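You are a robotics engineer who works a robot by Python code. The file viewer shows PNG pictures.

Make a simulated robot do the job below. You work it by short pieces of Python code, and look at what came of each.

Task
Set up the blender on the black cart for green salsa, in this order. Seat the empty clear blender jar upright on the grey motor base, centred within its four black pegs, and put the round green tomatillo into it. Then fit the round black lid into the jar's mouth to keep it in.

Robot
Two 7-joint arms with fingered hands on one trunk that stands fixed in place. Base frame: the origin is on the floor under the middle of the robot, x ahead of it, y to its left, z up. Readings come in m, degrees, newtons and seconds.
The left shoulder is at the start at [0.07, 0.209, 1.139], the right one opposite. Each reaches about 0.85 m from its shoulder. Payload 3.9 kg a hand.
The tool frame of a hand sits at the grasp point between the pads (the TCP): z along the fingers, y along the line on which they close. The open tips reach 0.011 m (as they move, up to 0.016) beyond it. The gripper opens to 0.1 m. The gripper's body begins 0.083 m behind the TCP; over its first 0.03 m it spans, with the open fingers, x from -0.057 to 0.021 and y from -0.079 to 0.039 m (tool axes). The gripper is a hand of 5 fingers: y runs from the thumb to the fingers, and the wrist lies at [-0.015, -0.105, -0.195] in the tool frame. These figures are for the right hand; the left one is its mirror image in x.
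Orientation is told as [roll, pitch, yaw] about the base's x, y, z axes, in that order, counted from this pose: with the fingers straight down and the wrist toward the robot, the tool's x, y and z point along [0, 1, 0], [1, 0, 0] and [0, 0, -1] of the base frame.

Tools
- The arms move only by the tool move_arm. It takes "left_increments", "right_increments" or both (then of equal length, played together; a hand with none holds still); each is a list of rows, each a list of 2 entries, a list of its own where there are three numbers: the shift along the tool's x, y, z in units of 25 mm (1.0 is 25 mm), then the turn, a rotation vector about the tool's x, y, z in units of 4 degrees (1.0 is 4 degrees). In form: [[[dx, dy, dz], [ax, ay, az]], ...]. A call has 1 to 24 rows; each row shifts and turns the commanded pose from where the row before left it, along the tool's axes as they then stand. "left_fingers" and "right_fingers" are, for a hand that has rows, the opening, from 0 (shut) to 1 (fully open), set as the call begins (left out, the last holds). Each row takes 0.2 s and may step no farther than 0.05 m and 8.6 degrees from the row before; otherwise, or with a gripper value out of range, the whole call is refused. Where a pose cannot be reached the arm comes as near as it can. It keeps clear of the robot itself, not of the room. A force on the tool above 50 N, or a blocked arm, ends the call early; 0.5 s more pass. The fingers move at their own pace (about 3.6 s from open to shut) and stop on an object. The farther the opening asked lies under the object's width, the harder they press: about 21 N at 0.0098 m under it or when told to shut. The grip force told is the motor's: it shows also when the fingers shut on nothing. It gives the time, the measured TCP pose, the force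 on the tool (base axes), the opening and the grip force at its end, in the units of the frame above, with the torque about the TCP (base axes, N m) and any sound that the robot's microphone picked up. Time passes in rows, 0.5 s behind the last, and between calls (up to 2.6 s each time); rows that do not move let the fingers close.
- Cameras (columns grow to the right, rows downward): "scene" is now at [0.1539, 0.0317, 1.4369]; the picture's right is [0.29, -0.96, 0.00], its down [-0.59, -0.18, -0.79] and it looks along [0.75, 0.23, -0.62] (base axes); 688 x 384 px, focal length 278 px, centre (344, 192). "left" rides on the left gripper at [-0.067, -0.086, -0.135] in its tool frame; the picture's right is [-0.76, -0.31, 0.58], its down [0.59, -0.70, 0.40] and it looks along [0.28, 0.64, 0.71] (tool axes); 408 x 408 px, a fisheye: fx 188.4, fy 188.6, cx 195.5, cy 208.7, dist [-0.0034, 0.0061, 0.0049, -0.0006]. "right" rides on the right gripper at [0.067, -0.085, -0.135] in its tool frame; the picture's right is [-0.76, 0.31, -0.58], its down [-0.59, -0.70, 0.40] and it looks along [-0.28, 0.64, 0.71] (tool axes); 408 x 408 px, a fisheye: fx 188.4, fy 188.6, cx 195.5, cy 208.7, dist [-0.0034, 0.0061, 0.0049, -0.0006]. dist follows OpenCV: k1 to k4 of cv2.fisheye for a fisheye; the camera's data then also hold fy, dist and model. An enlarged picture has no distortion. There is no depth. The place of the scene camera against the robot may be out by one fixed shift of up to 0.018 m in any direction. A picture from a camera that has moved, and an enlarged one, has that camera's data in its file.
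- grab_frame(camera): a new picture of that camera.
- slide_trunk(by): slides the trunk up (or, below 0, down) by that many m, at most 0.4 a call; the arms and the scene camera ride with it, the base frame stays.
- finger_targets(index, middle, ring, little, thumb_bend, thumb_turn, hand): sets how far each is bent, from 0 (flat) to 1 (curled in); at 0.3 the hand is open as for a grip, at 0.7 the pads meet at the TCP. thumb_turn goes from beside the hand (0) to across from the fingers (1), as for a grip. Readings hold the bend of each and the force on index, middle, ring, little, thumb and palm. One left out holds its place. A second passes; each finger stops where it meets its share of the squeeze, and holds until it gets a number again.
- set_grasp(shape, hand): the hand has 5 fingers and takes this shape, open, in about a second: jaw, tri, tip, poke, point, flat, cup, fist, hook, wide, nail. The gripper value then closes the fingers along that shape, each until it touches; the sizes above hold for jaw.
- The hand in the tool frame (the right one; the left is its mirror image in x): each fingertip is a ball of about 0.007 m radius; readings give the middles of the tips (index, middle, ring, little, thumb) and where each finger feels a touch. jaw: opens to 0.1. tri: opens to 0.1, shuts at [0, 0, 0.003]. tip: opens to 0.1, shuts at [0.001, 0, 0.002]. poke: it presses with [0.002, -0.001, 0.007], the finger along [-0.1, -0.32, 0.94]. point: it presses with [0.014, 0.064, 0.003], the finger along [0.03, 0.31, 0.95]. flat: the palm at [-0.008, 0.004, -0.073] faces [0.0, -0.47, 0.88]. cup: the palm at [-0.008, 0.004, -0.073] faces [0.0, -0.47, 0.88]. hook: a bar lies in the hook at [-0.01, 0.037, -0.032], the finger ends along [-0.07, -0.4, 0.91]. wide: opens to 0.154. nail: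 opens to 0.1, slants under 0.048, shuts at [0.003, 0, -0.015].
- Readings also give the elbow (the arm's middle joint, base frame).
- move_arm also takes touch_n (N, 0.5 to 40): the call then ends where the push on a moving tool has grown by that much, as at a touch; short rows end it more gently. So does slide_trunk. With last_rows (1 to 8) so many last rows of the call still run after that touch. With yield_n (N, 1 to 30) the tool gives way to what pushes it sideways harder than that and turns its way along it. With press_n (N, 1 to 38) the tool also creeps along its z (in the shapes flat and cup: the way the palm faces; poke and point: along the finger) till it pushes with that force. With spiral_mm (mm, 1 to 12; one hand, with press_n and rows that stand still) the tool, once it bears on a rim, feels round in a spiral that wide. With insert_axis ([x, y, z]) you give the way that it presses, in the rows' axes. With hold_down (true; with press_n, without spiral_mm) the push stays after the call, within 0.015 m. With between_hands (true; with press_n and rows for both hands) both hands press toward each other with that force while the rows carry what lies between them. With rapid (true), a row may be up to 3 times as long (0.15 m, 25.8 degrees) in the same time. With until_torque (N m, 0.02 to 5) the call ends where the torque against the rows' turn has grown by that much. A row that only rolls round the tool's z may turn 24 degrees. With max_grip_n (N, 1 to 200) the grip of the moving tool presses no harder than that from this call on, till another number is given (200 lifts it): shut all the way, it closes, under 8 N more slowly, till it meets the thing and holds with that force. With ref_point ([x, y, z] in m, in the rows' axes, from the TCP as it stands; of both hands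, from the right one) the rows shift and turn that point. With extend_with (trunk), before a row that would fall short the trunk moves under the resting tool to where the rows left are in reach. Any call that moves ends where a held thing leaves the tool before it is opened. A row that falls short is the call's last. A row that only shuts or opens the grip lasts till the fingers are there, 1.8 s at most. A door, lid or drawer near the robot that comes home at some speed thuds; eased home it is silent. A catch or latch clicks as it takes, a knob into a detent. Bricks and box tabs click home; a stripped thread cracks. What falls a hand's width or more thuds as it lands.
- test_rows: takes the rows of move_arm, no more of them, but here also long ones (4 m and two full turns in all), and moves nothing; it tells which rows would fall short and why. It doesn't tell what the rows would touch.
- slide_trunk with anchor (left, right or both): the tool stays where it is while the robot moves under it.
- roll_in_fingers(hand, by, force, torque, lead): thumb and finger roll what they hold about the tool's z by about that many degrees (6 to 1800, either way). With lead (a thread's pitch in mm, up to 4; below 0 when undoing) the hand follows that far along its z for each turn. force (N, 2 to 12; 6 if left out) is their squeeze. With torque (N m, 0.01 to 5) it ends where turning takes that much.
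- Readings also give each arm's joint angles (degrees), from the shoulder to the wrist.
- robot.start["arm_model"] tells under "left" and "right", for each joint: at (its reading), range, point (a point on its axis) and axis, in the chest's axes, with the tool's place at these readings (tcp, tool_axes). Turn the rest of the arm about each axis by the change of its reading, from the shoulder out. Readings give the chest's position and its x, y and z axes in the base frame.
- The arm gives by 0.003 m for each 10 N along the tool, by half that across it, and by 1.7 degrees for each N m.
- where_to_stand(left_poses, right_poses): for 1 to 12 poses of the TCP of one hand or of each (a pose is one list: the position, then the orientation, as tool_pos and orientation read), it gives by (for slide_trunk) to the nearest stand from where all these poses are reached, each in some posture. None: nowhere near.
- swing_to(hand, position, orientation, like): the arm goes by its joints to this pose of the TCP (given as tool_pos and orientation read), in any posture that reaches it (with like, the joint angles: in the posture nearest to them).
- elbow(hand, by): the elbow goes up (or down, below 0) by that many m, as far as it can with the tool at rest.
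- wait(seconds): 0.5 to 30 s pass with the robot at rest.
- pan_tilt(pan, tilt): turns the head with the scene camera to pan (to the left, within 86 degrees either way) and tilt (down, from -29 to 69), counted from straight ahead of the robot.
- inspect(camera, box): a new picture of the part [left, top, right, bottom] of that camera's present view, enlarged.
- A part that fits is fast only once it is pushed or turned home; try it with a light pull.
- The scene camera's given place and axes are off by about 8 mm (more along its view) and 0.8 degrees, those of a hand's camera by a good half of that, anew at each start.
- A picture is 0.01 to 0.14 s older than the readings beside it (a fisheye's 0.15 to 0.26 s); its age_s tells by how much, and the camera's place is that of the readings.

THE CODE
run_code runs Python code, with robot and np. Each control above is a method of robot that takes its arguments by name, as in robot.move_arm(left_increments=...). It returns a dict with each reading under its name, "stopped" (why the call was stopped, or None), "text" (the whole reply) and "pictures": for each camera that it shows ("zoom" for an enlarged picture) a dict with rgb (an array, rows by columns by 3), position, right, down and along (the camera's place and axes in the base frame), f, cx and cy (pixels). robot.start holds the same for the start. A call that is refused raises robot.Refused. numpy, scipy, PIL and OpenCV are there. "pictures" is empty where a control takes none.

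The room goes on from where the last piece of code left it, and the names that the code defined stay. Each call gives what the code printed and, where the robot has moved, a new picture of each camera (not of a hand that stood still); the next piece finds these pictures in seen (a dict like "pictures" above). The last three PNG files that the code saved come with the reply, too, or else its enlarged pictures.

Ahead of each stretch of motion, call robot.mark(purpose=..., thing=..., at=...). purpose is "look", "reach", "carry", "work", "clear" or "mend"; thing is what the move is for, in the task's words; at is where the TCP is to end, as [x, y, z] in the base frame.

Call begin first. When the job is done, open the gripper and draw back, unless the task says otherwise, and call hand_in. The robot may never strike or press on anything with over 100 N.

Request:
begin()

```text
The code runs in /workdir/runs/start0.
t: 0.0
left_tool_pos: [0.4013, 0.2909, 1.3465]
left_orientation: [0.0, -0.1, 9.9]
left_wrist_force: [1.5, 0.3, -1.2]
left_wrist_torque: [0.0, 0.01, 0.01]
left_grip_width: 0.0996
left_finger_force: 0.1
left_shape: jaw
left_bend: [0.3, 0.3, 0.3, 0.3, 0.3, 0.98]
left_finger forces: [0.0, 0.0, 0.0, 0.1, 0.0, 0.0]
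left_fingertips: [[-0.0057, 0.0548, -0.0001], [0.0109, 0.0569, 0.0049], [0.0281, 0.0573, 0.0004], [0.0431, 0.0526, -0.021], [0.0005, -0.0584, 0.0032]]
left_joint angles: [152.4, 61.4, 88.0, 94.8, 39.0, 148.2, 161.3]
left_elbow: [0.1471, 0.4477, 1.287]
right_tool_pos: [0.3504, -0.101, 1.2995]
right_orientation: [0.0, 0.0, 9.9]
right_wrist_force: [0.1, 0.1, 0.1]
right_wrist_torque: [-0.01, -0.04, 0.0]
right_grip_width: 0.0998
right_finger_force: 0.0
right_shape: jaw
right_bend: [0.3, 0.3, 0.3, 0.3, 0.3, 0.98]
right_finger forces: [0.0, 0.0, 0.0, 0.0, 0.0, 0.0]
right_fingertips: [[0.0061, 0.0558, 0.0002], [-0.0105, 0.0574, 0.0034], [-0.0276, 0.0569, -0.0002], [-0.0428, 0.0531, -0.0208], [0.0008, -0.0577, 0.0033]]
right_joint angles: [169.6, 48.6, 71.5, 110.6, -21.2, -108.6, 85.7]
right_elbow: [0.1189, -0.4069, 1.3451]
trunk travel left (down, up): [-0.781, 0.059]
chest position: [0.0004, 0.0005, 1.1398]
chest axes: [[1.0, 0.0, 0.0], [0.0, 1.0, 0.0], [0.0, 0.0, 1.0]]
head pan, tilt: [17.0, 38.1]
at 0 s; pictures: scene, right, left
```

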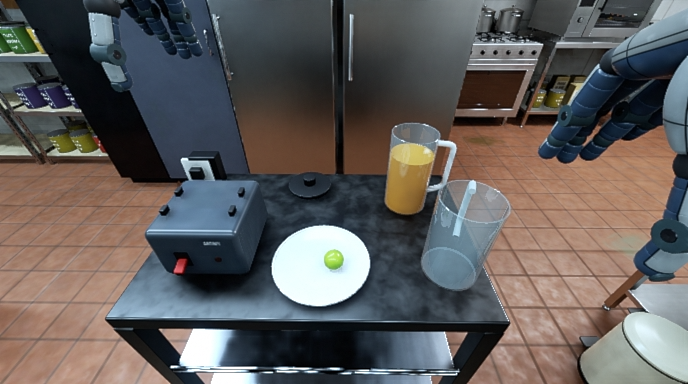

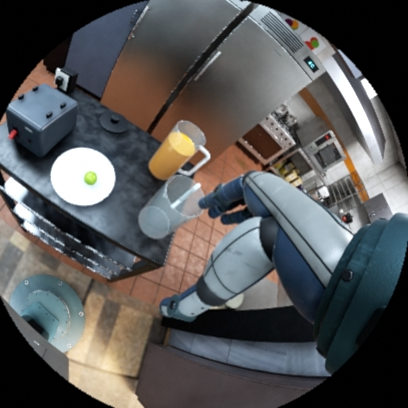

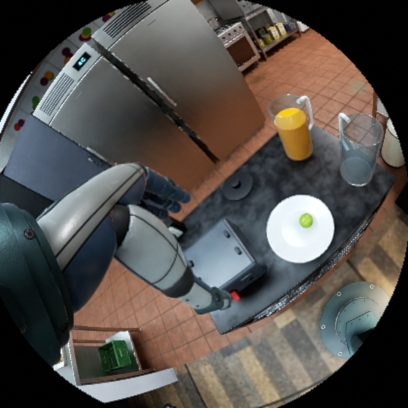

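```python
from PIL import Image
import json
S=robot.start
print(S.keys())
for c,p in S['pictures'].items():
    print(c,{k:(v if k!='rgb' else v.shape) for k,v in p.items()})
print(json.dumps(S['arm_model'],default=str))
Z={}
def insp(name,cam,box):
    r=robot.inspect(camera=cam,box=box)
    p=r['pictures']['zoom']; Z[name]=p
    Image.fromarray(p['rgb']).save(name+'.png')
    print(name,{k:(np.round(v,4).tolist() if k not in('rgb','model') else getattr(v,'shape',v)) for k,v in p.items()})
    return p
insp('jar','scene',[400,160,540,300])
insp('base','scene',[135,145,285,295])
insp('lid','scene',[270,155,350,215])
```

```text
dict_keys(['stopped', 'text', 't', 'left_tool_pos', 'left_orientation', 'left_wrist_force', 'left_wrist_torque', 'left_grip_width', 'left_finger_force', 'left_shape', 'left_bend', 'left_finger forces', 'left_fingertips', 'left_joint angles', 'left_elbow', 'right_tool_pos', 'right_orientation', 'right_wrist_force', 'right_wrist_torque', 'right_grip_width', 'right_finger_force', 'right_shape', 'right_bend', 'right_finger forces', 'right_fingertips', 'right_joint angles', 'right_elbow', 'trunk travel left (down, up)', 'chest position', 'chest axes', 'head pan, tilt', 'pictures', 'arm_model'])
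scene {'position': array([0.1539, 0.0317, 1.4369]), 'right': array([ 0.2917, -0.9565,  0.    ]), 'down': array([-0.5907, -0.1801, -0.7866]), 'along': array([ 0.7524,  0.2294, -0.6175]), 'f': 278.0, 'cx': 344.0, 'cy': 192.0, 'age_s': 0.097, 'rgb': (384, 688, 3)}
right {'position': array([ 0.2558, -0.0509,  1.4351]), 'right': array([ 0.4312, -0.6954,  0.5749]), 'down': array([-0.5937, -0.6985, -0.3996]), 'along': array([ 0.6794, -0.169 , -0.714 ]), 'f': 188.4, 'cx': 195.5, 'cy': 208.7, 'fy': 188.6, 'dist': array([-0.0034,  0.0061,  0.0049, -0.0006]), 'model': 'fisheye', 'age_s': 0.231, 'rgb': (408, 408, 3)}
left {'position': array([0.3294, 0.2091, 1.4824]), 'right': array([-0.1738, -0.7982, -0.5769]), 'down': array([-0.7937,  0.4603, -0.3978]), 'along': array([ 0.583 ,  0.3887, -0.7134]), 'f': 188.4, 'cx': 195.5, 'cy': 208.7, 'fy': 188.6, 'dist': array([-0.0034,  0.0061,  0.0049, -0.0006]), 'model': 'fisheye', 'age_s': 0.236, 'rgb': (408, 408, 3)}
{"left": {"at": [152.4, 61.42, 88.05, 94.76, 39.01, 148.23, 161.26], "range": [[-66.0, 170.0], [-23.0, 147.0], [-147.0, 147.0], [2.0, 144.0], [-164.0, 164.0], [-164.0, 164.0], [-172.0, 172.0]], "point": [[0.07, 0.1395, 0.0], [0.07, 0.2087, 0.0], [0.0891, 0.2846, 0.0367], [0.1468, 0.4475, 0.1448], [0.1994, 0.4131, 0.2373], [0.2948, 0.2873, 0.4032], [0.3274, 0.2929, 0.3592]], "axis": [[0.0, -1.0, 0.0], [-0.8863, 0.0, 0.4632], [-0.2216, -0.8781, -0.424], [0.8719, 0.0163, -0.4894], [-0.4168, 0.5494, -0.7242], [-0.6549, 0.7192, 0.2319], [-0.5931, -0.1022, 0.7986]], "slides": [false, false, false, false, false, false, false], "tcp": [0.401, 0.2903, 0.2082], "tool_axes": [[-0.17, 0.9855, -0.0001], [0.9855, 0.17, 0.0], [0.0001, -0.0001, -1.0]]}, "right": {"at": [169.6, 48.57, 71.47, 110.57, -21.21, -108.64, 85.66], "range": [[-66.0, 170.0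], [-23.0, 147.0], [-147.0, 147.0], [2.0, 144.0], [-164.0, 164.0], [-164.0, 164.0], [-172.0, 172.0]], "point": [[0.07, -0.1395, 0.0], [0.07, -0.2087, 0.0], [0.0803, -0.2736, 0.0563], [0.1175, -0.4062, 0.2066], [0.1654, -0.3288, 0.2715], [0.2503, -0.1339, 0.3568], [0.2829, -0.1282, 0.3128]], "axis": [[0.0, -1.0, 0.0], [0.9836, 0.0, -0.1805], [0.1194, -0.7498, 0.6508], [-0.8896, 0.2103, 0.4055], [0.3708, 0.8508, 0.3723], [0.9872, 0.1049, 0.1204], [0.5931, 0.1033, -0.7985]], "slides": [false, false, false, false, false, false, false], "tcp": [0.3514, -0.101, 0.1618], "tool_axes": [[-0.1712, 0.9852, 0.0003], [0.9852, 0.1712, 0.0003], [0.0002, 0.0003, -1.0]]}}
jar {'position': [0.1539, 0.0317, 1.4369], 'right': [0.2917, -0.9565, 0.0], 'down': [-0.5907, -0.1801, -0.7866], 'along': [0.7524, 0.2294, -0.6175], 'f': 762.5, 'cx': -1.6, 'cy': 87.8, 'age_s': 0.097, 'rgb': (384, 688, 3)}
base {'position': [0.1539, 0.0317, 1.4369], 'right': [0.2917, -0.9565, 0.0], 'down': [-0.5907, -0.1801, -0.7866], 'along': [0.7524, 0.2294, -0.6175], 'f': 711.6, 'cx': 687.0, 'cy': 120.3, 'age_s': 0.097, 'rgb': (384, 688, 3)}
lid {'position': [0.1539, 0.0317, 1.4369], 'right': [0.2917, -0.9565, 0.0], 'down': [-0.5907, -0.1801, -0.7866], 'along': [0.7524, 0.2294, -0.6175], 'f': 1779.1, 'cx': 561.6, 'cy': 236.8, 'age_s': 0.097, 'rgb': (384, 688, 3)}
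at 0 s; pictures: jar.png, base.png, lid.png
```

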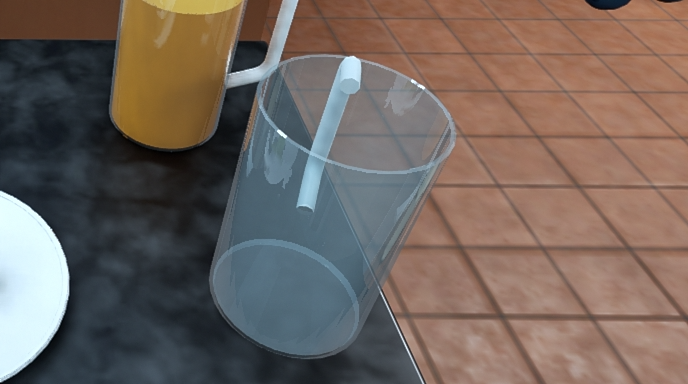

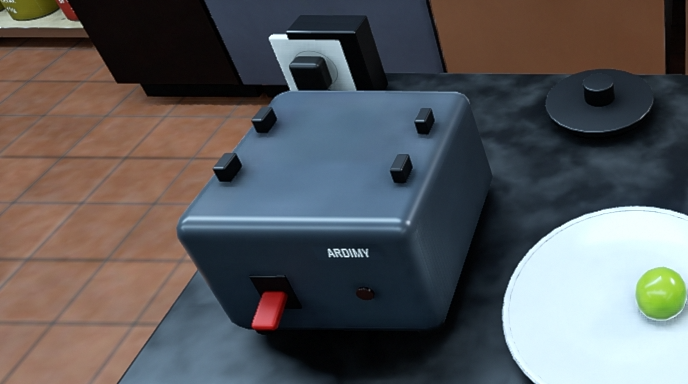

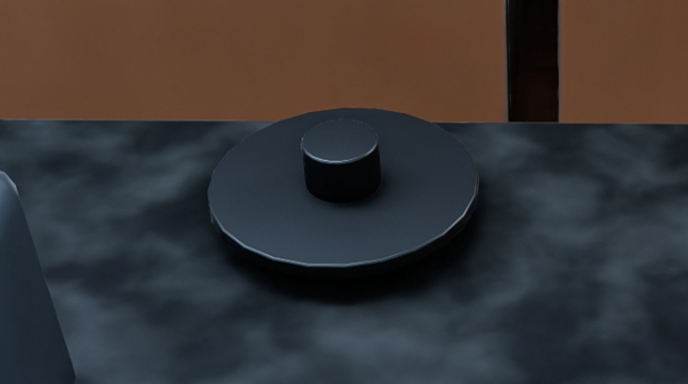

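```python
insp('rjar','right',[125,160,215,250])
insp('rbase','right',[0,75,90,165])
insp('ljar','left',[315,103,405,193])
```

```text
rjar {'position': [0.2558, -0.0509, 1.4351], 'right': [0.4312, -0.6954, 0.5749], 'down': [-0.5937, -0.6985, -0.3996], 'along': [0.6794, -0.169, -0.714], 'f': 797.9, 'cx': 322.0, 'cy': 221.2, 'age_s': 0.231, 'rgb': (408, 408, 3)}
rbase {'position': [0.2558, -0.0509, 1.4351], 'right': [0.4312, -0.6954, 0.5749], 'down': [-0.5937, -0.6985, -0.3996], 'along': [0.6794, -0.169, -0.714], 'f': 217.1, 'cx': 465.3, 'cy': 465.3, 'age_s': 0.231, 'rgb': (408, 408, 3)}
ljar {'position': [0.3294, 0.2091, 1.4824], 'right': [-0.1738, -0.7982, -0.5769], 'down': [-0.7937, 0.4603, -0.3978], 'along': [0.583, 0.3887, -0.7134], 'f': 199.2, 'cx': -19.4, 'cy': 427.1, 'age_s': 0.236, 'rgb': (408, 408, 3)}
at 0 s; pictures: rjar.png, rbase.png, ljar.png
```

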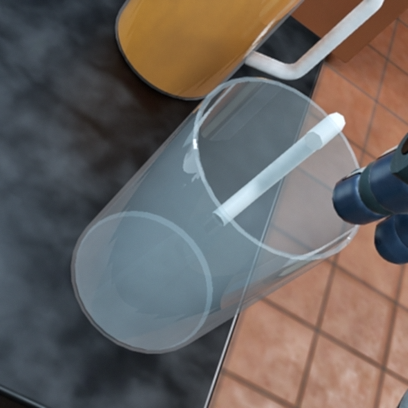

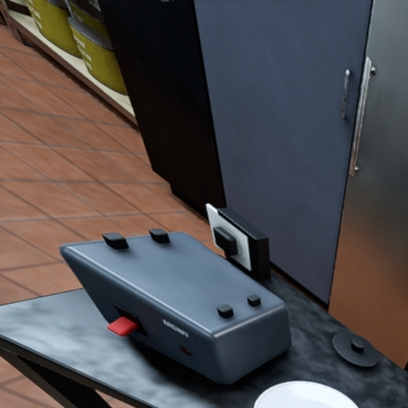

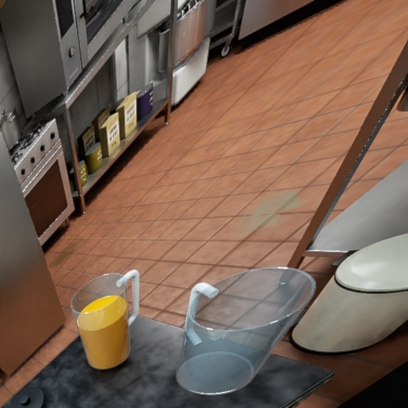

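```python
insp('lbase','left',[180,210,275,305])
insp('llid','left',[205,155,265,215])
insp('lplate','left',[260,188,342,270])
```

```text
lbase {'position': [0.3294, 0.2091, 1.4824], 'right': [-0.1738, -0.7982, -0.5769], 'down': [-0.7937, 0.4603, -0.3978], 'along': [0.583, 0.3887, -0.7134], 'f': 686.4, 'cx': 64.5, 'cy': -4.8, 'age_s': 0.236, 'rgb': (408, 408, 3)}
llid {'position': [0.3294, 0.2091, 1.4824], 'right': [-0.1738, -0.7982, -0.5769], 'down': [-0.7937, 0.4603, -0.3978], 'along': [0.583, 0.3887, -0.7134], 'f': 1173.1, 'cx': -59.1, 'cy': 363.8, 'age_s': 0.236, 'rgb': (408, 408, 3)}
lplate {'position': [0.3294, 0.2091, 1.4824], 'right': [-0.1738, -0.7982, -0.5769], 'down': [-0.7937, 0.4603, -0.3978], 'along': [0.583, 0.3887, -0.7134], 'f': 605.8, 'cx': -217.0, 'cy': 115.5, 'age_s': 0.236, 'rgb': (408, 408, 3)}
at 0 s; pictures: lbase.png, llid.png, lplate.png
```

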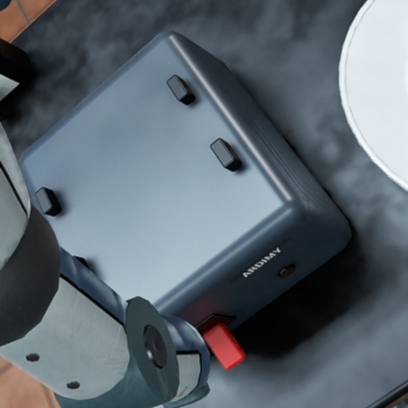

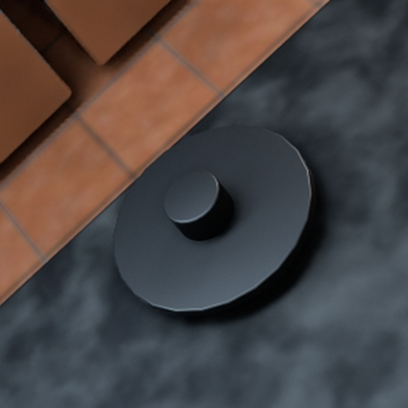

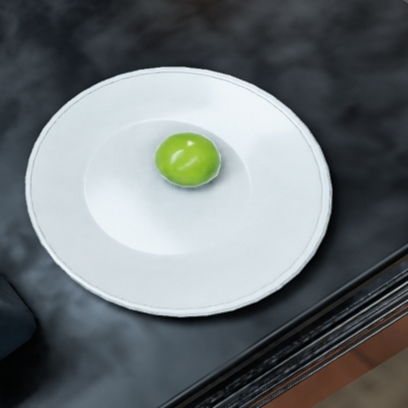

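```python
insp('rlid','right',[85,95,145,155])
insp('rplate','right',[45,138,125,218])
insp('plate','scene',[265,215,380,315])
```

```text
rlid {'position': [0.2558, -0.0509, 1.4351], 'right': [0.4312, -0.6954, 0.5749], 'down': [-0.5937, -0.6985, -0.3996], 'along': [0.6794, -0.169, -0.714], 'f': 819.4, 'cx': 637.9, 'cy': 653.8, 'age_s': 0.231, 'rgb': (408, 408, 3)}
rplate {'position': [0.2558, -0.0509, 1.4351], 'right': [0.4312, -0.6954, 0.5749], 'down': [-0.5937, -0.6985, -0.3996], 'along': [0.6794, -0.169, -0.714], 'f': 582.0, 'cx': 636.8, 'cy': 334.9, 'age_s': 0.231, 'rgb': (408, 408, 3)}
plate {'position': [0.1539, 0.0317, 1.4369], 'right': [0.2917, -0.9565, 0.0], 'down': [-0.5907, -0.1801, -0.7866], 'along': [0.7524, 0.2294, -0.6175], 'f': 1067.5, 'cx': 426.6, 'cy': -88.3, 'age_s': 0.097, 'rgb': (384, 688, 3)}
at 0 s; pictures: rlid.png, rplate.png, plate.png
```

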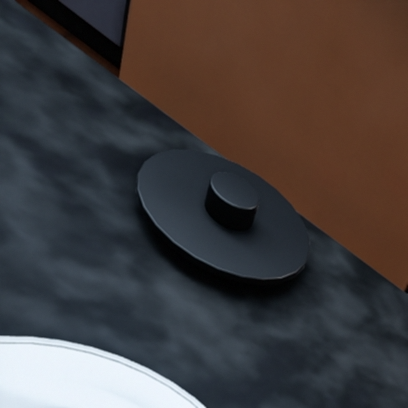

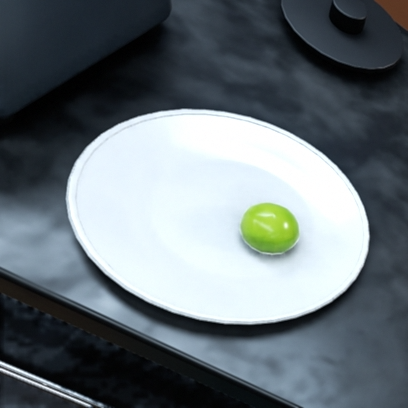

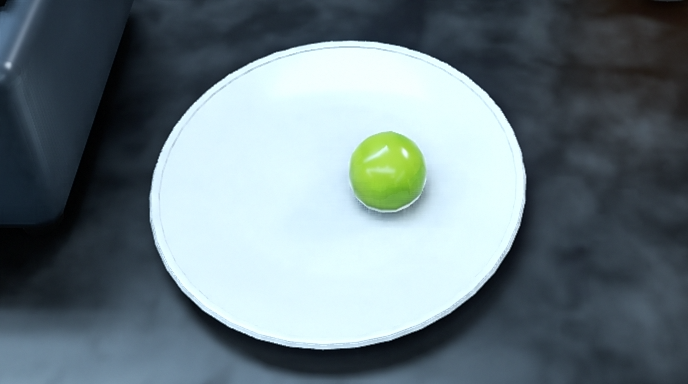

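```python
import cv2
from scipy.spatial.transform import Rotation as Rot
from scipy.optimize import least_squares
np.set_printoptions(precision=4,suppress=True,linewidth=150)
def camR(p): return np.array([p['right'],p['down'],p['along']],float).T
def ray(p,u,v):
    if p.get('model')=='fisheye':
        K=np.array([[p['f'],0,p['cx']],[0,p['fy'],p['cy']],[0,0,1.]])
        x,y=cv2.fisheye.undistortPoints(np.array([[[u,v]]],float),K,np.array(p['dist'],float))[0,0]
    else:
        x,y=(u-p['cx'])/p['f'],(v-p['cy'])/p['f']
    d=camR(p)@np.array([x,y,1.]); return np.array(p['position'],float),d/np.linalg.norm(d)
def proj(p,X):
    X=np.atleast_2d(X); c=(X-np.array(p['position']))@camR(p)
    if p.get('model')=='fisheye':
        r=np.hypot(c[:,0],c[:,1]); th=np.arctan2(r,c[:,2]); k=p['dist']
        td=th*(1+k[0]*th**2+k[1]*th**4+k[2]*th**6+k[3]*th**8)
        return np.c_[p['cx']+p['f']*td*c[:,0]/r,p['cy']+p['fy']*td*c[:,1]/r]
    return np.c_[p['cx']+p['f']*c[:,0]/c[:,2],p['cy']+p['f']*c[:,1]/c[:,2]]
def tri(obs):
    A=np.zeros((3,3));b=np.zeros(3);rs=[]
    for p,u,v in obs:
        if isinstance(p,str): p=Z[p]
        o,d=ray(p,u,v);M=np.eye(3)-np.outer(d,d);A+=M;b+=M@o;rs.append((o,M))
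    X=np.linalg.solve(A,b); return X,np.array([np.linalg.norm(M@(X-o)) for o,M in rs])
def onz(p,u,v,z):
    if isinstance(p,str): p=Z[p]
    o,d=ray(p,u,v); return o+d*(z-o[2])/d[2]
OBS={'tom':[('plate',388,171),('rplate',269.5,228.5),('lplate',188,160)],
'knob':[('lid',340,140),('rlid',235,190),('llid',191.5,196.5)],
'pegFR':[('base',425,113),('rbase',253.5,298),('lbase',177,86)],
'pegNR':[('base',401,161),('rbase',225,308),('lbase',222,151)],
'pegFL':[('base',262,112),('rbase',158,232),('lbase',43,198)],
'pegNL':[('base',225,160),('rbase',113,237)],
'lamp':[('base',365,294),('rbase',185,351),('lbase',286,271)],
'A':[('base',330,253),('rbase',167,323),('lbase',247,273)],
'Y':[('base',366,253),('rbase',186,335),('lbase',279,251)],
}
for k,o in OBS.items(): print(k,*tri(o))
```

```text
tom [0.5239 0.1582 0.9308] [0.0111 0.011  0.0058]
knob [0.7657 0.3143 0.9595] [0.0129 0.0127 0.0054]
pegFR [0.5408 0.3667 1.0665] [0.0142 0.0132 0.0067]
pegNR [0.4856 0.3516 1.0649] [0.0142 0.012  0.0071]
pegFL [0.5036 0.4958 1.0662] [0.0157 0.0125 0.0088]
pegNL [0.4536 0.5038 1.0491] [0.013 0.013]
lamp [0.4221 0.3648 0.9777] [0.0142 0.0107 0.0082]
A [0.4194 0.3764 1.0241] [0.0157 0.0113 0.0082]
Y [0.4253 0.3502 1.0257] [0.0149 0.0117 0.0079]
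at 0 s; pictures: none, as the robot has not moved
```

```python
import time
def tiles_for(cam,full,Rv,fv,W,H,step):
    # boxes in the camera's picture that cover the virtual view
    us,vs=np.meshgrid(np.linspace(0,W,80),np.linspace(0,H,60))
    d=np.stack([(us-W/2)/fv,(vs-H/2)/fv,np.ones_like(us)],-1).reshape(-1,3)@Rv.T
    ok=(d/np.linalg.norm(d,axis=1,keepdims=True))@np.array(full['along'])>np.cos(np.radians(66))
    uv=proj(full,np.array(full['position'])+d[ok])
    h,w=full['rgb'].shape[:2]; sx,sy=step
    cells={(int(u//sx),int(v//sy)) for u,v in uv if 0<=u<w and 0<=v<h}
    return [[max(0,i*sx-2),max(0,j*sy-2),min(w,(i+1)*sx+2),min(h,(j+1)*sy+2)] for i,j in sorted(cells)]
def mosaic(cam,Rv,fv,W,H,step):
    full=robot.grab_frame(camera=cam)['pictures'][cam]
    boxes=tiles_for(cam,full,Rv,fv,W,H,step)
    us,vs=np.meshgrid(np.arange(W),np.arange(H))
    d=np.stack([(us+.5-W/2)/fv,(vs+.5-H/2)/fv,np.ones(us.shape)],-1).reshape(-1,3)@Rv.T
    uvf=proj(full,np.array(full['position'])+d).reshape(H,W,2)
    out=np.zeros((H,W,3),np.uint8)
    c=(d@camR(full)).reshape(H,W,3)
    for b in boxes:
        try: p=robot.inspect(camera=cam,box=b)['pictures']['zoom']
        except robot.Refused as e:
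            print(b,e); continue
        mx=(p['cx']+p['f']*c[...,0]/c[...,2]-.5).astype(np.float32); my=(p['cy']+p['f']*c[...,1]/c[...,2]-.5).astype(np.float32)
        h,w=p['rgb'].shape[:2]
        m=(c[...,2]>0)&(mx>=0)&(mx<=w-1)&(my>=0)&(my<=h-1)&(uvf[...,0]>=b[0])&(uvf[...,0]<=b[2])&(uvf[...,1]>=b[1])&(uvf[...,1]<=b[3])
        im=cv2.remap(p['rgb'],mx,my,cv2.INTER_LINEAR); out[m]=im[m]
    return dict(rgb=out,position=np.array(full['position']),right=Rv[:,0],down=Rv[:,1],along=Rv[:,2],f=fv,cx=W/2,cy=H/2,cam=cam,R0=camR(full)),len(boxes)
Rv=Rot.from_matrix(camR(S['pictures']['scene'])).as_matrix()
M0={}
for cam,step in (('scene',(172,96)),('left',(51,51)),('right',(51,51))):
    t=time.time()
    M0[cam],n=mosaic(cam,Rv,700.,1700,1200,step); print(cam,n,time.time()-t)
    Image.fromarray(M0[cam]['rgb']).save(f'm0_{cam}.png')
```

```text
scene 16 15.563683032989502
left 43 59.35630536079407
right 40 57.609882831573486
at 0 s; pictures: m0_scene.png, m0_left.png, m0_right.png
```

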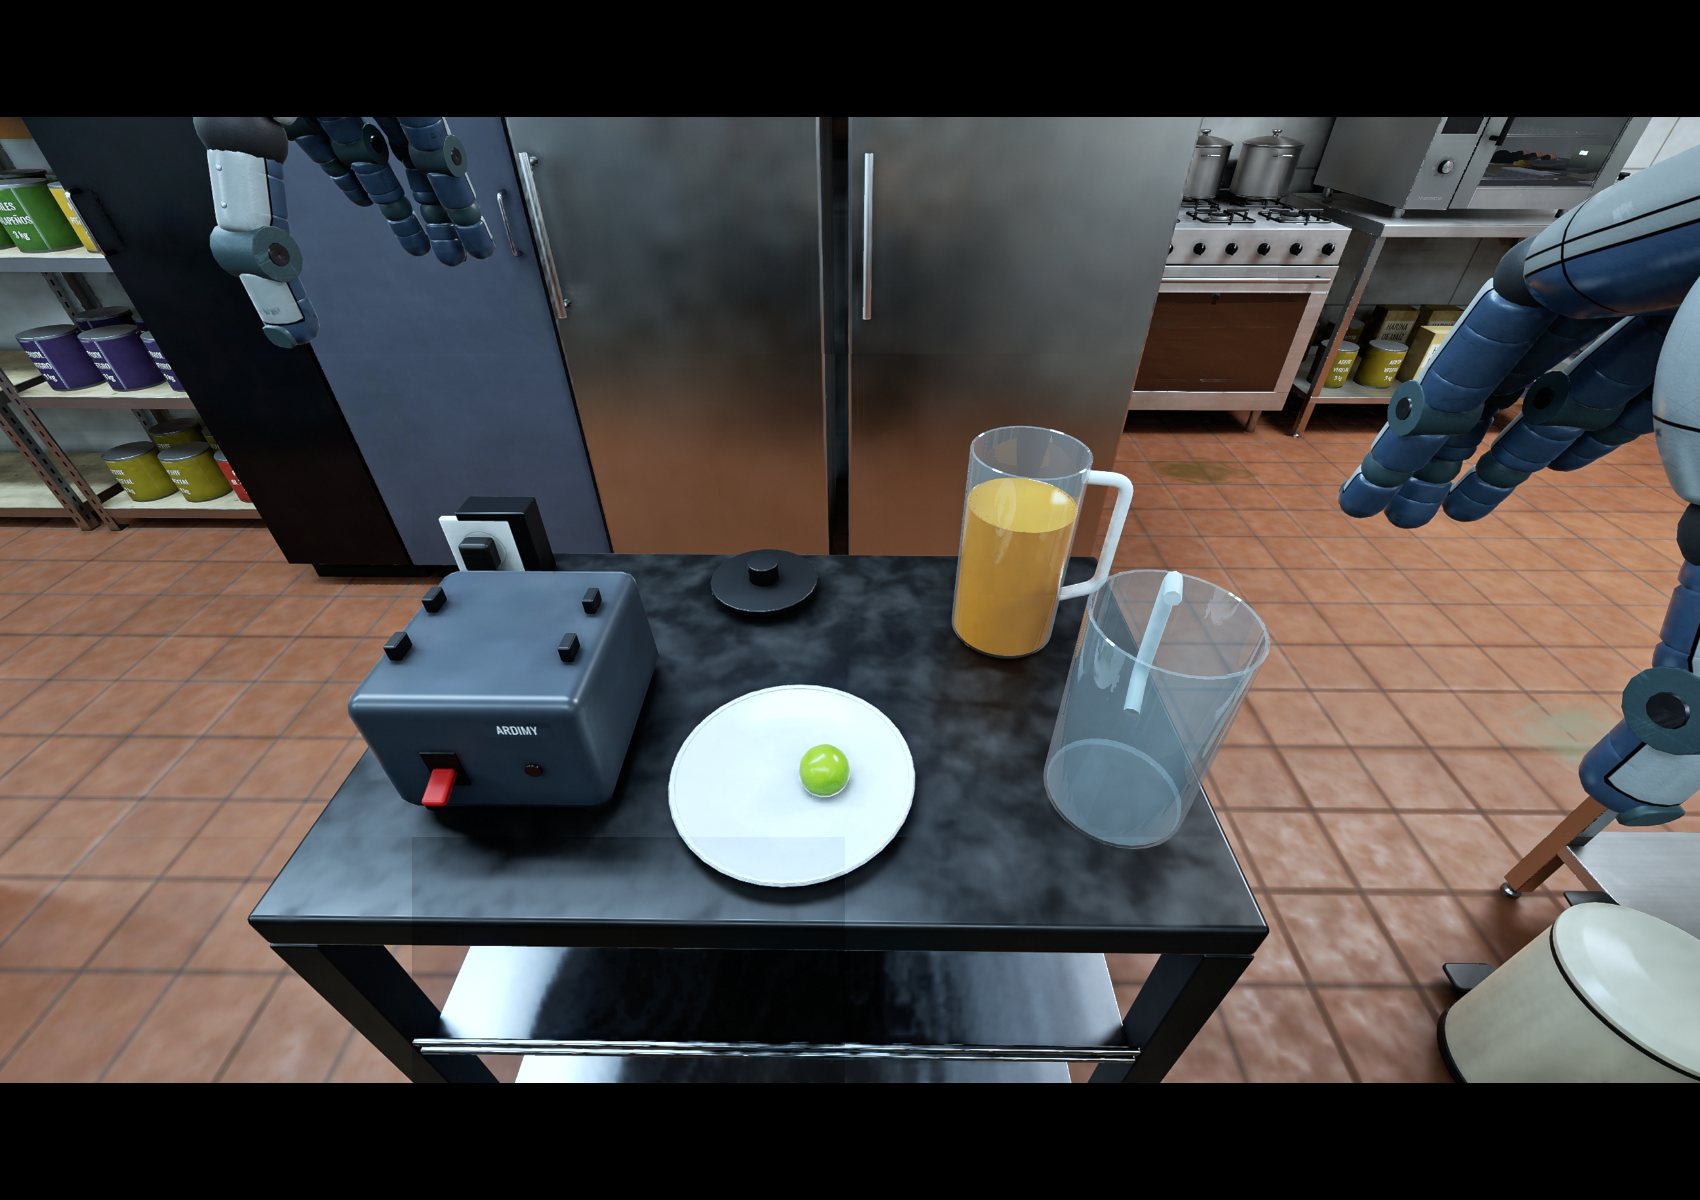

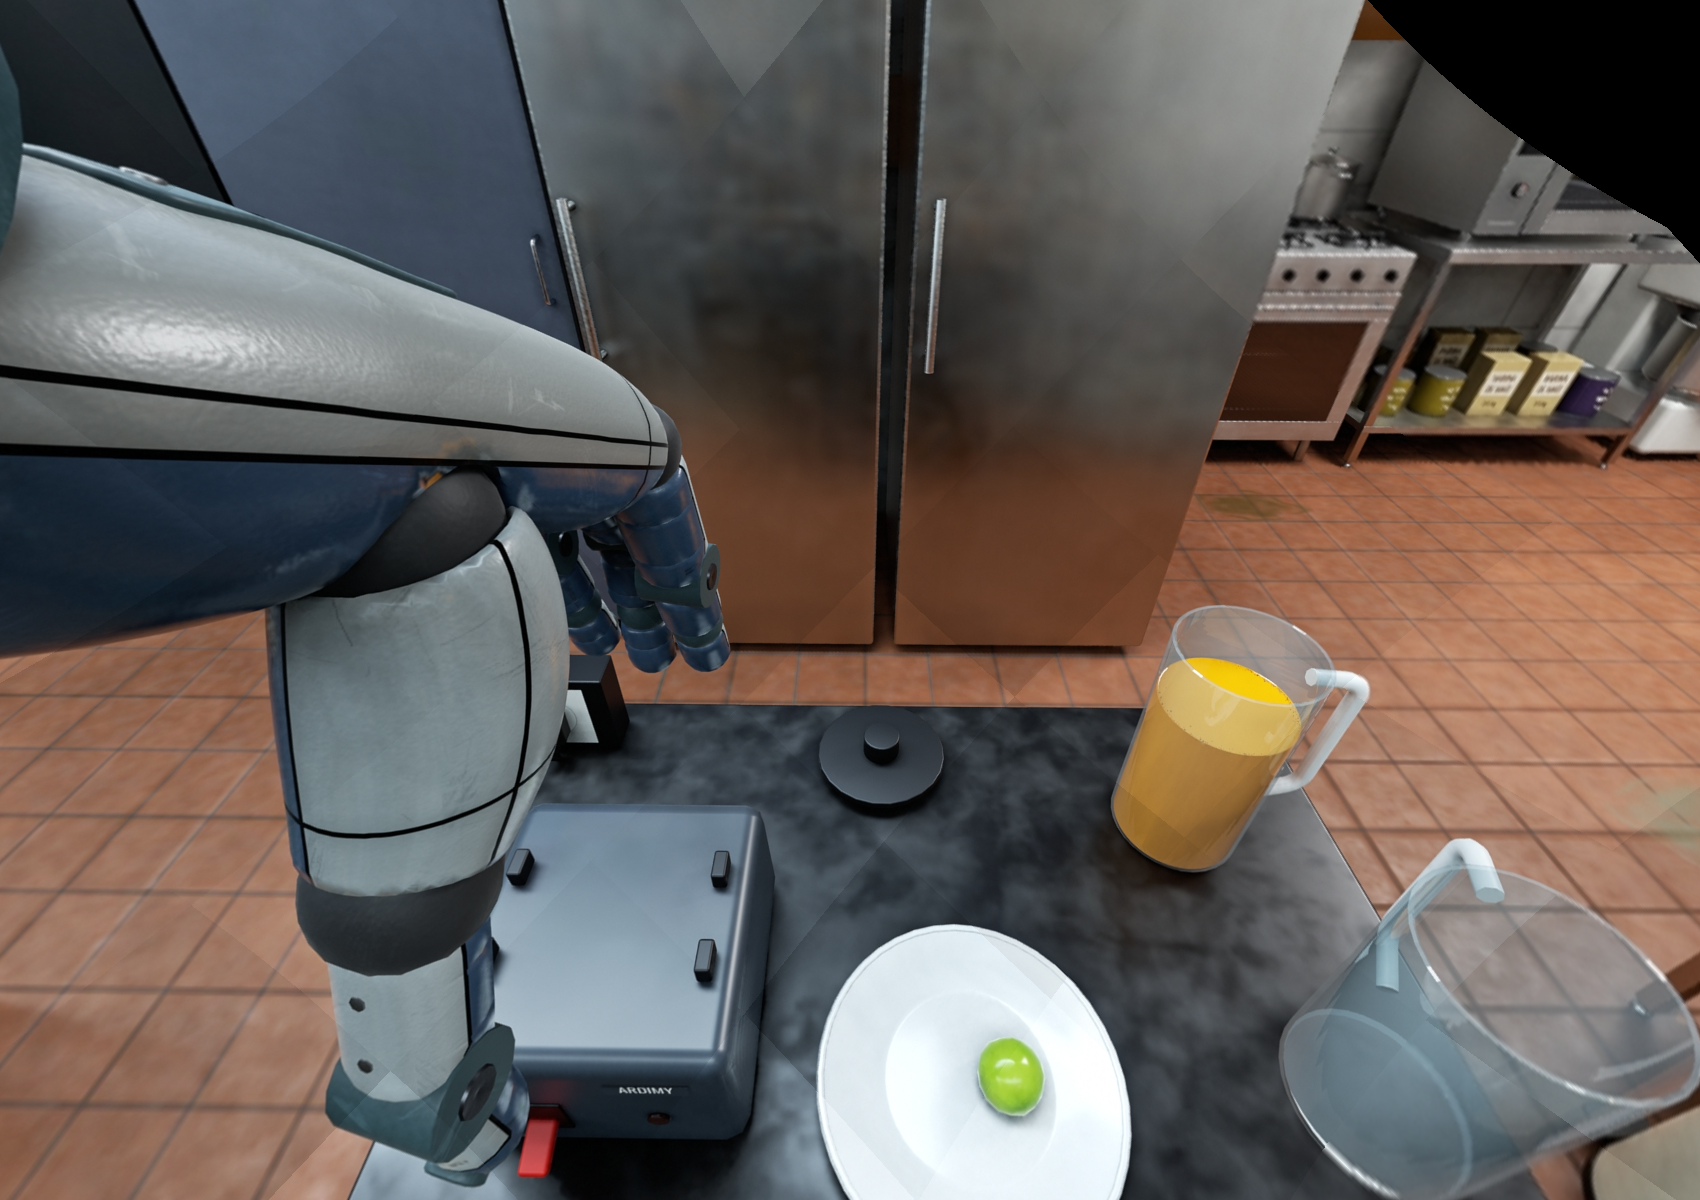

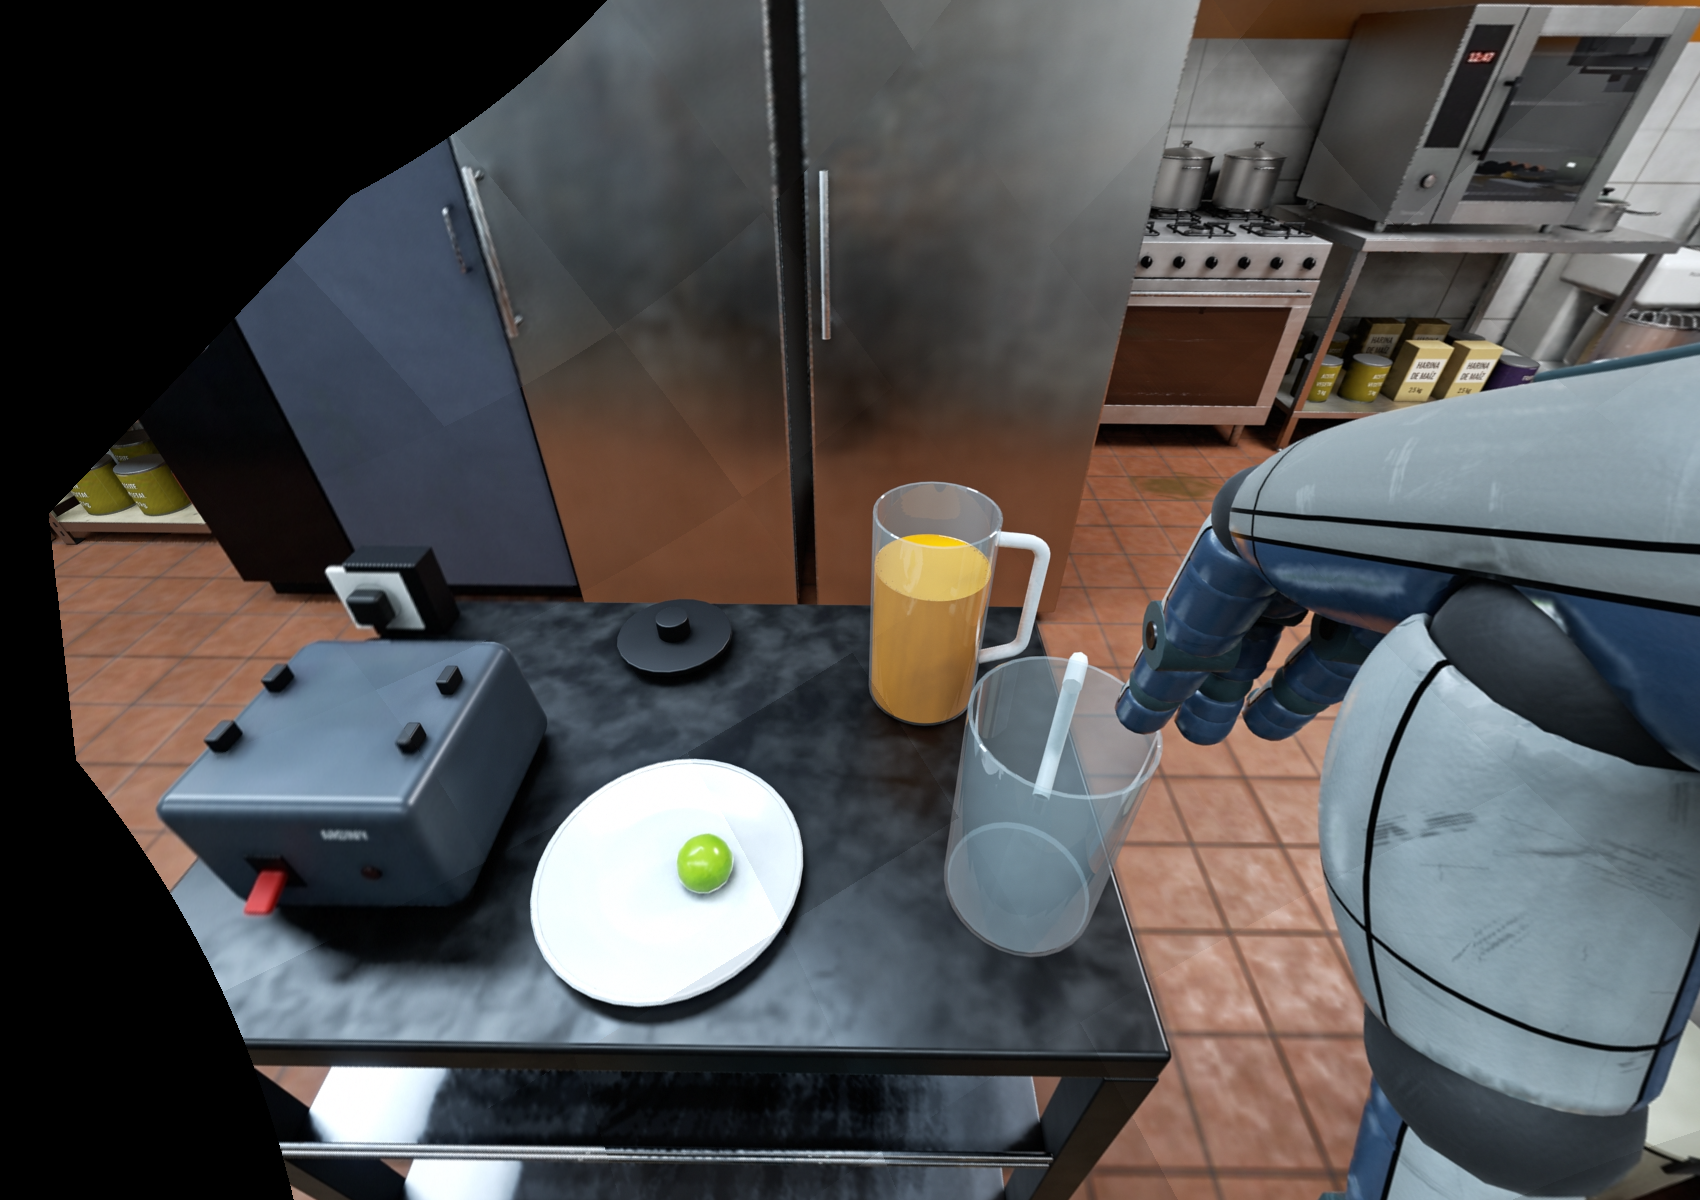

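```python
B0=np.array([[0,1,0],[1,0,0],[0,0,-1.]]).T
def o2R(o): return Rot.from_euler('xyz',o,degrees=True).as_matrix()@B0
def R2o(R): return Rot.from_matrix(R@B0.T).as_euler('xyz',degrees=True)
def pose(r,h): return np.array(r[h+'_tool_pos'],float),o2R(r[h+'_orientation'])
for h in ('left','right'):
    P,R=pose(S,h); T=P+np.array(S[h+'_fingertips'])@R.T
    print(h,proj(M0['scene'],T).round(),proj(M0[h],T).round())
PTS={'h2t':[(868,153),(941,199),(824,170)],'h2b':[(867,319),(930,373),(826.5,339)],'h1t':[(523,153),(561,199),(467,168)],
'h1b':[(563,318),None,(514,337)],'sk1':[(1329,249),(1391,276),(1310,263)],'sk2':[(1297,249),(1357,275),(1277,263)],
'ok':[(1446,166),(1521,190),(1429,181)],'leg':[(1296,435),(1347,465),None],'tom':[(824.5,769.5),(1011,1076.5),(705,863)],
'knob':[(763.5,566),(882,738),(673,617.5)],'FR':[(592,594),(721,861),(449.5,673)],'NR':[(569,640),(705,952),(411,731)],
'FL':[(432,593),(518,860),(276,671)],'NL':[(395,639),None,(221,729)],'cnr':[(1267,928),None,(1169,1054)],'lamp':[(533.5,770),(659,1118),(371,872)],
'ob':[(535,497),(609,656),(429,547)],'jh':[(1131,709),(1387,985),(1041,795)],'op':[(439,516),None,(325,566)],'cab':[(289,562),None,(245,580)]}
cams=['scene','left','right']
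TIPS={('scene','left'):[(480,245),(450,251),(416,242)],('scene','right'):[(1362,497),(1408,508),(1467,501)],
('left','left'):[(706,648),(650,650),(595,635)],('right','right'):[(1140,712),(1203,722),(1272,717)]}
def adj(p,x):
    q=dict(p);dR=Rot.from_rotvec(x[3:]).as_matrix();q['position']=np.array(p['position'])+x[:3]
    for k in('right','down','along'): q[k]=dR@np.array(p[k])
    return q
names=list(PTS)
X0=np.array([tri([(M0[c],*uv) for c,uv in zip(cams,PTS[n]) if uv])[0] for n in names])
def res(x,usetips=True):
    C={c:adj(M0[c],x[6*i:6*i+6]) for i,c in enumerate(cams)}; X=x[18:].reshape(-1,3); r=[]
    for n,Xi in zip(names,X):
        for c,uv in zip(cams,PTS[n]):
            if uv: r+=list((proj(C[c],Xi)[0]-uv)/1.0)
    r+=list(x[0:3]/.013)+list(x[3:6]/np.radians(.6))
    for i in(1,2): r+=list(x[6*i:6*i+3]/.0035)+list(x[6*i+3:6*i+6]/np.radians(.4))
    zs=[X[names.index(k)][2] for k in('FR','NR','FL','NL')]; r+=list((np.array(zs)-np.mean(zs))/.0005)
    if usetips:
      for (c,h),uv in TIPS.items():
        P,R=pose(S,h); T=P+np.array(S[h+'_fingertips'])[:3]@R.T
        dist=(T-C[c]['position'])@C[c]['along']
        r+=list(((proj(C[c],T)-uv)*dist[:,None]/700/.002).ravel())
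    return np.array(r)
for ut in(False,True):
    s=least_squares(res,np.r_[np.zeros(18),X0.ravel()],args=(ut,),loss='soft_l1',x_scale=.01)
    print(s.cost); 
    for i,c in enumerate(cams): print(c,s.x[6*i:6*i+3],np.degrees(s.x[6*i+3:6*i+6]))
    for n,Xi in zip(names,s.x[18:].reshape(-1,3)): print(n,Xi)
print(s.fun.round(1))
```

```text
left [[517. 284.]
 [491. 293.]
 [456. 282.]
 [405. 235.]
 [352. 374.]] [[ 692.  658.]
 [ 642.  661.]
 [ 582.  643.]
 [ 503.  591.]
 [ 449. 1144.]]
right [[1375.  547.]
 [1419.  555.]
 [1478.  551.]
 [1570.  508.]
 [1625.  836.]] [[1135.  694.]
 [1194.  704.]
 [1266.  702.]
 [1369.  659.]
 [1321. 1281.]]
9.40529897057731
scene [ 0.0029 -0.0154 -0.0208] [ 0.1399 -0.028  -0.0815]
left [-0.0022  0.0008 -0.0005] [0.0643 0.3053 0.0085]
right [ 0.0019 -0.0001  0.0014] [-0.1239 -0.2205 -0.1125]
h2t [1.8821 0.4979 1.2438]
h2b [1.8686 0.4932 0.9005]
h1t [1.6734 1.2208 1.2441]
h1b [1.6591 1.2114 0.9009]
sk1 [ 3.6534 -0.9238  0.79  ]
sk2 [ 3.6262 -0.8024  0.7893]
ok [ 3.7364 -1.2297  1.074 ]
leg [ 3.7143 -1.1003 -0.0114]
tom [0.5302 0.1545 0.9124]
knob [0.787  0.3177 0.9291]
FR [0.5538 0.3724 1.0448]
NR [0.4951 0.3555 1.0448]
FL [0.5144 0.5063 1.0449]
NL [0.4561 0.4901 1.0448]
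cnr [ 0.5046 -0.2104  0.8875]
lamp [0.4263 0.3652 0.9622]
ob [0.7582 0.6006 0.9917]
jh [ 0.6616 -0.102   0.9354]
op [0.6968 0.6882 0.9866]
cab [1.4642 2.3985 0.0607]
10.750909741801806
scene [ 0.0034 -0.0134 -0.0193] [ 0.1795 -0.051  -0.0015]
left [-0.0036  0.001   0.0002] [0.1097 0.2762 0.0886]
right [0.0015 0.0027 0.0027] [-0.0822 -0.2431 -0.0298]
h2t [1.864  0.4974 1.2481]
h2b [1.851  0.493  0.9083]
h1t [1.6563 1.2123 1.2489]
h1b [1.6425 1.2034 0.9092]
sk1 [ 3.6193 -0.9067  0.7987]
sk2 [ 3.5924 -0.7866  0.798 ]
ok [ 3.7015 -1.2094  1.0796]
leg [ 3.6834 -1.0818  0.0042]
tom [0.5271 0.1561 0.9191]
knob [0.7809 0.3178 0.936 ]
FR [0.5499 0.3716 1.0505]
NR [0.4918 0.3547 1.0506]
FL [0.5108 0.504  1.0506]
NL [0.4531 0.488  1.0505]
cnr [ 0.5022 -0.2053  0.8942]
lamp [0.4239 0.3644 0.9686]
ob [0.7518 0.5976 0.9983]
jh [ 0.6575 -0.0978  0.9416]
op [0.6912 0.6845 0.9931]
cab [1.4475 2.3769 0.0793]
[ 0.6 -0.2 -0.2 -0.  -0.3  0.2  0.  -0.2 -0.1  0.3  0.2 -0.1  0.2 -0.1 -0.1 -0.1 -0.1  0.1  0.1  0.3 -0.1 -0.3 -0.5  0.1  0.2 -0.4  0.2  0.4 -0.7
 -0.2  0.   0.2  0.7 -0.1  0.4  0.2 -0.  -0.  -0.3 -0.2  0.1 -0.1 -0.1  0.1 -0.1  0.6  0.4 -0.3 -0.4 -0.1 -0.  -1.  -0.  -0.2  0.1  2.1  0.  -0.1
 -0.   0.2 -0.  -0.2 -0.1  0.3  0.2 -0.1 -0.2 -0.1  0.6  0.3 -0.3 -0.4 -0.2  0.4  0.5  0.2 -0.4 -0.2 -0.1 -0.   0.   0.  -0.1 -0.6 -0.4  0.3  0.5
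  0.2 -1.4  0.2  0.2  0.3  0.6 -0.6  0.1  0.3 -0.2  0.4  0.1 -0.8 -0.3 -0.7  0.3  0.6  0.1  0.3 -0.1 -0.3  0.3 -1.  -1.5  0.3 -0.1 -0.  -1.   0.3
  0.1  0.3  0.7  0.2  0.4  0.8  0.8 -0.2 -0.6 -0.1 -0.1 -0.   0.1 -0.1 -0.6 -0.5  0.3  0.4 -0.3 -0.1 -0.1  0.2 -0.1 -0.2  0.3  0.1 -0.4  0.   0.5
  0.2  0.1 -0.1  0.2 -0.2 -0.4 -0.3  0.   0.2]
at 0 s; pictures: none, as the robot has not moved
```

```python
CAL={c:s.x[6*i:6*i+6].copy() for i,c in enumerate(cams)}
C0={c:adj(M0[c],CAL[c]) for c in cams}
ZC={k:adj(v,CAL['scene' if k in('jar','base','lid','plate') else ('left' if k[0]=='l' else 'right')]) for k,v in Z.items()}
def fitcirc(obs,x0,zfix=None):
    def f(x):
        z=x[2] if zfix is None else zfix
        return [np.linalg.norm(onz(p,u,v,z)[:2]-x[:2])-x[3] for p,pts in obs for u,v in pts]
    r=least_squares(f,x0); 
    if zfix is not None: r.x[2]=zfix
    return r.x,np.round(r.fun*1000,1)
rim,e=fitcirc([(ZC['jar'],[(257,98),(320,54),(456,128),(385,173),(281,134),(421,85),(275,65)]),
 (ZC['rjar'],[(193,132),(252,77),(310,260),(213,199),(359,215),(310,98)]),(C0['left'],[(1408,905),(1460,863),(1635,1105),(1429,975)])],[.57,-.1,1.08,.07]);print('rim',rim,e)
bot,e=fitcirc([(ZC['jar'],[(209,280),(305,359),(245,337),(345,347),(220,312)]),(ZC['rjar'],[(71,265),(150,353),(100,331),(185,345),(80,302)]),(C0['left'],[(1279,1055),(1300,1120),(1330,1160)])],[.57,-.1,.9,.06]);print('bot',bot,e)
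bot2,e=fitcirc([(ZC['jar'],[(265,239),(360,312),(212,278),(320,256),(230,249)]),(ZC['rjar'],[(135,211),(213,292),(185,233),(75,265),(100,221)]),(C0['left'],[(1283,1050),(1340,1009),(1473,1160),(1420,1053)])],[.57,-.1,.9,.06]);print('bot inner',bot2,e)
lid,e=fitcirc([(ZC['lid'],[(208,197),(345,108),(479,180),(330,267),(250,251),(430,245),(250,134),(430,122)]),(ZC['llid'],[(114,240),(240,125),(312,190),(180,311),(260,281),(150,168)]),(ZC['rlid'],[(137,182),(180,149),(309,250),(265,280),(190,254)])],[.78,.31,.92,.06]);print('lid',lid,e)
kn,e=fitcirc([(ZC['lid'],[(301,143),(340,119),(379,138),(340,163)]),(ZC['llid'],[(164,203),(198,170),(219,190),(185,223)]),(ZC['rlid'],[(210,183),(225,171),(259,199),(245,209)])],[.78,.31,.93,.02]);print('knob',kn,e)
pl,e=fitcirc([(ZC['plate'],[(150,205),(345,41),(526,180),(325,349)]),(ZC['lplate'],[(25,188),(165,67),(332,200),(185,317)]),(ZC['rplate'],[(66,195),(190,109),(370,235),(240,324)])],[.53,.2,.91,.1]);print('plate',pl,e)
def circ(c,n=90): a=np.linspace(0,2*np.pi,n);return np.c_[c[0]+c[3]*np.cos(a),c[1]+c[3]*np.sin(a),np.full(n,c[2])]
def overlay(p,ptsets,sc=2,col=(255,0,0)):
    im=cv2.resize(p['rgb'],None,fx=sc,fy=sc,interpolation=cv2.INTER_CUBIC)
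    for P_ in ptsets:
        for u,v in proj(p,P_)*sc:
            if abs(u)<1e4 and abs(v)<1e4: cv2.circle(im,(int(u),int(v)),1,col,-1)
    return im
def hcat(ims):
    H=max(i.shape[0] for i in ims); return np.hstack([np.pad(i,((0,H-i.shape[0]),(0,0),(0,0))) for i in ims])
Image.fromarray(hcat([overlay(ZC[k],[circ(rim),circ(bot)]) for k in('jar','rjar')])).save('o1.png')
Image.fromarray(hcat([overlay(ZC[k],[circ(lid),circ(kn,30)]) for k in('lid','llid')])).save('o2.png')
tom,_=tri([(ZC[k],u,v) for k,u,v in OBS['tom']]);print(tom,_, 'dia',76/1067.5*((tom-ZC['plate']['position'])@ZC['plate']['along']))
print('handle top in',tri([(C0['scene'],1171,596),(C0['left'],1491,893)]))
print('handle top out',tri([(C0['scene'],1174,579),(C0['left'],1464,849),(C0['right'],1079,660)]))
print('handle low out',tri([(C0['left'],1388,930),(C0['right'],1048,762)]))
print('jug rim',fitcirc([(C0['scene'],[(971,447),(1025,426),(1093,457),(1040,479)]),(C0['left'],[(1172,635),(1220,605),(1334,675),(1285,707)]),(C0['right'],[(873,510),(932,482),(1002,516),(945,546)])],[.8,0,1.1,.05]))
print('jug handle',tri([(C0['scene'],1126,483),(C0['left'],1361,685),(C0['right'],1042,546)]))
for k,uv in dict(nl=(249,916),nr=(1267,928),fr=(1092,558),f=(600,553)).items(): print(k,onz(C0['scene'],*uv,.896))
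```

```text
rim [ 0.5954 -0.0905  1.0972  0.0609] [-0.4  0.1  1.4  0.  -1.   0.3 -0.6  0.3 -0.2  0.8 -0.3 -2.5  0.4 -0.2  0.7 -0.1  1.3]
bot [ 0.5955 -0.0904  0.901   0.0595] [ 0.1  0.7 -0.7 -0.1 -0.4  0.4  0.  -0.3 -0.1 -1.1 -0.2  0.1  1.5]
bot inner [ 0.5954 -0.091   0.9006  0.0576] [ 0.2  0.3  0.2 -0.4 -0.3  0.6  0.  -0.5 -0.4  0.2 -0.3  0.4  0.1 -0.2]
lid [0.779  0.3176 0.9172 0.0636] [ 0.   0.   0.7  0.1  0.4  1.4  0.9 -0.1 -0.   0.   0.  -0.4 -2.3 -1.6  0.2  1.  -0.7  0.5 -0.3]
knob [0.778  0.3173 0.9423 0.0179] [-0.2 -0.2  0.6  0.3 -0.4  0.  -0.6 -0.3  0.2  0.8 -0.4  0.2]
plate [0.5199 0.1834 0.9156 0.1082] [-0.4  0.1  0.1  0.5 -0.2 -0.1 -0.3  0.   0.   0.5  0.  -0.1]
[0.5264 0.1561 0.92  ] [0.0005 0.0004 0.0002] dia 0.043878310160358765
handle top in (array([ 0.6543, -0.097 ,  1.0756]), array([0.0003, 0.0003]))
handle top out (array([ 0.6972, -0.1036,  1.0626]), array([0.0013, 0.0014, 0.0004]))
handle low out (array([ 0.6918, -0.1012,  0.9514]), array([0.0047, 0.0047]))
jug rim (array([0.7944, 0.0335, 1.1179, 0.0564]), array([-0.3, -0.2,  1.2,  0. ,  0.6,  0.2, -0.6,  1.3,  0.6, -0.9,  0.3, -2.2]))
jug handle (array([ 0.8208, -0.0612,  1.0838]), array([0.0004, 0.0003, 0.0001]))
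nl [0.2844 0.5415 0.896 ]
nr [ 0.501  -0.2046  0.896 ]
fr [ 0.9712 -0.0629  0.896 ]
f [0.7959 0.5609 0.896 ]
at 0 s; pictures: none, as the robot has not moved
```

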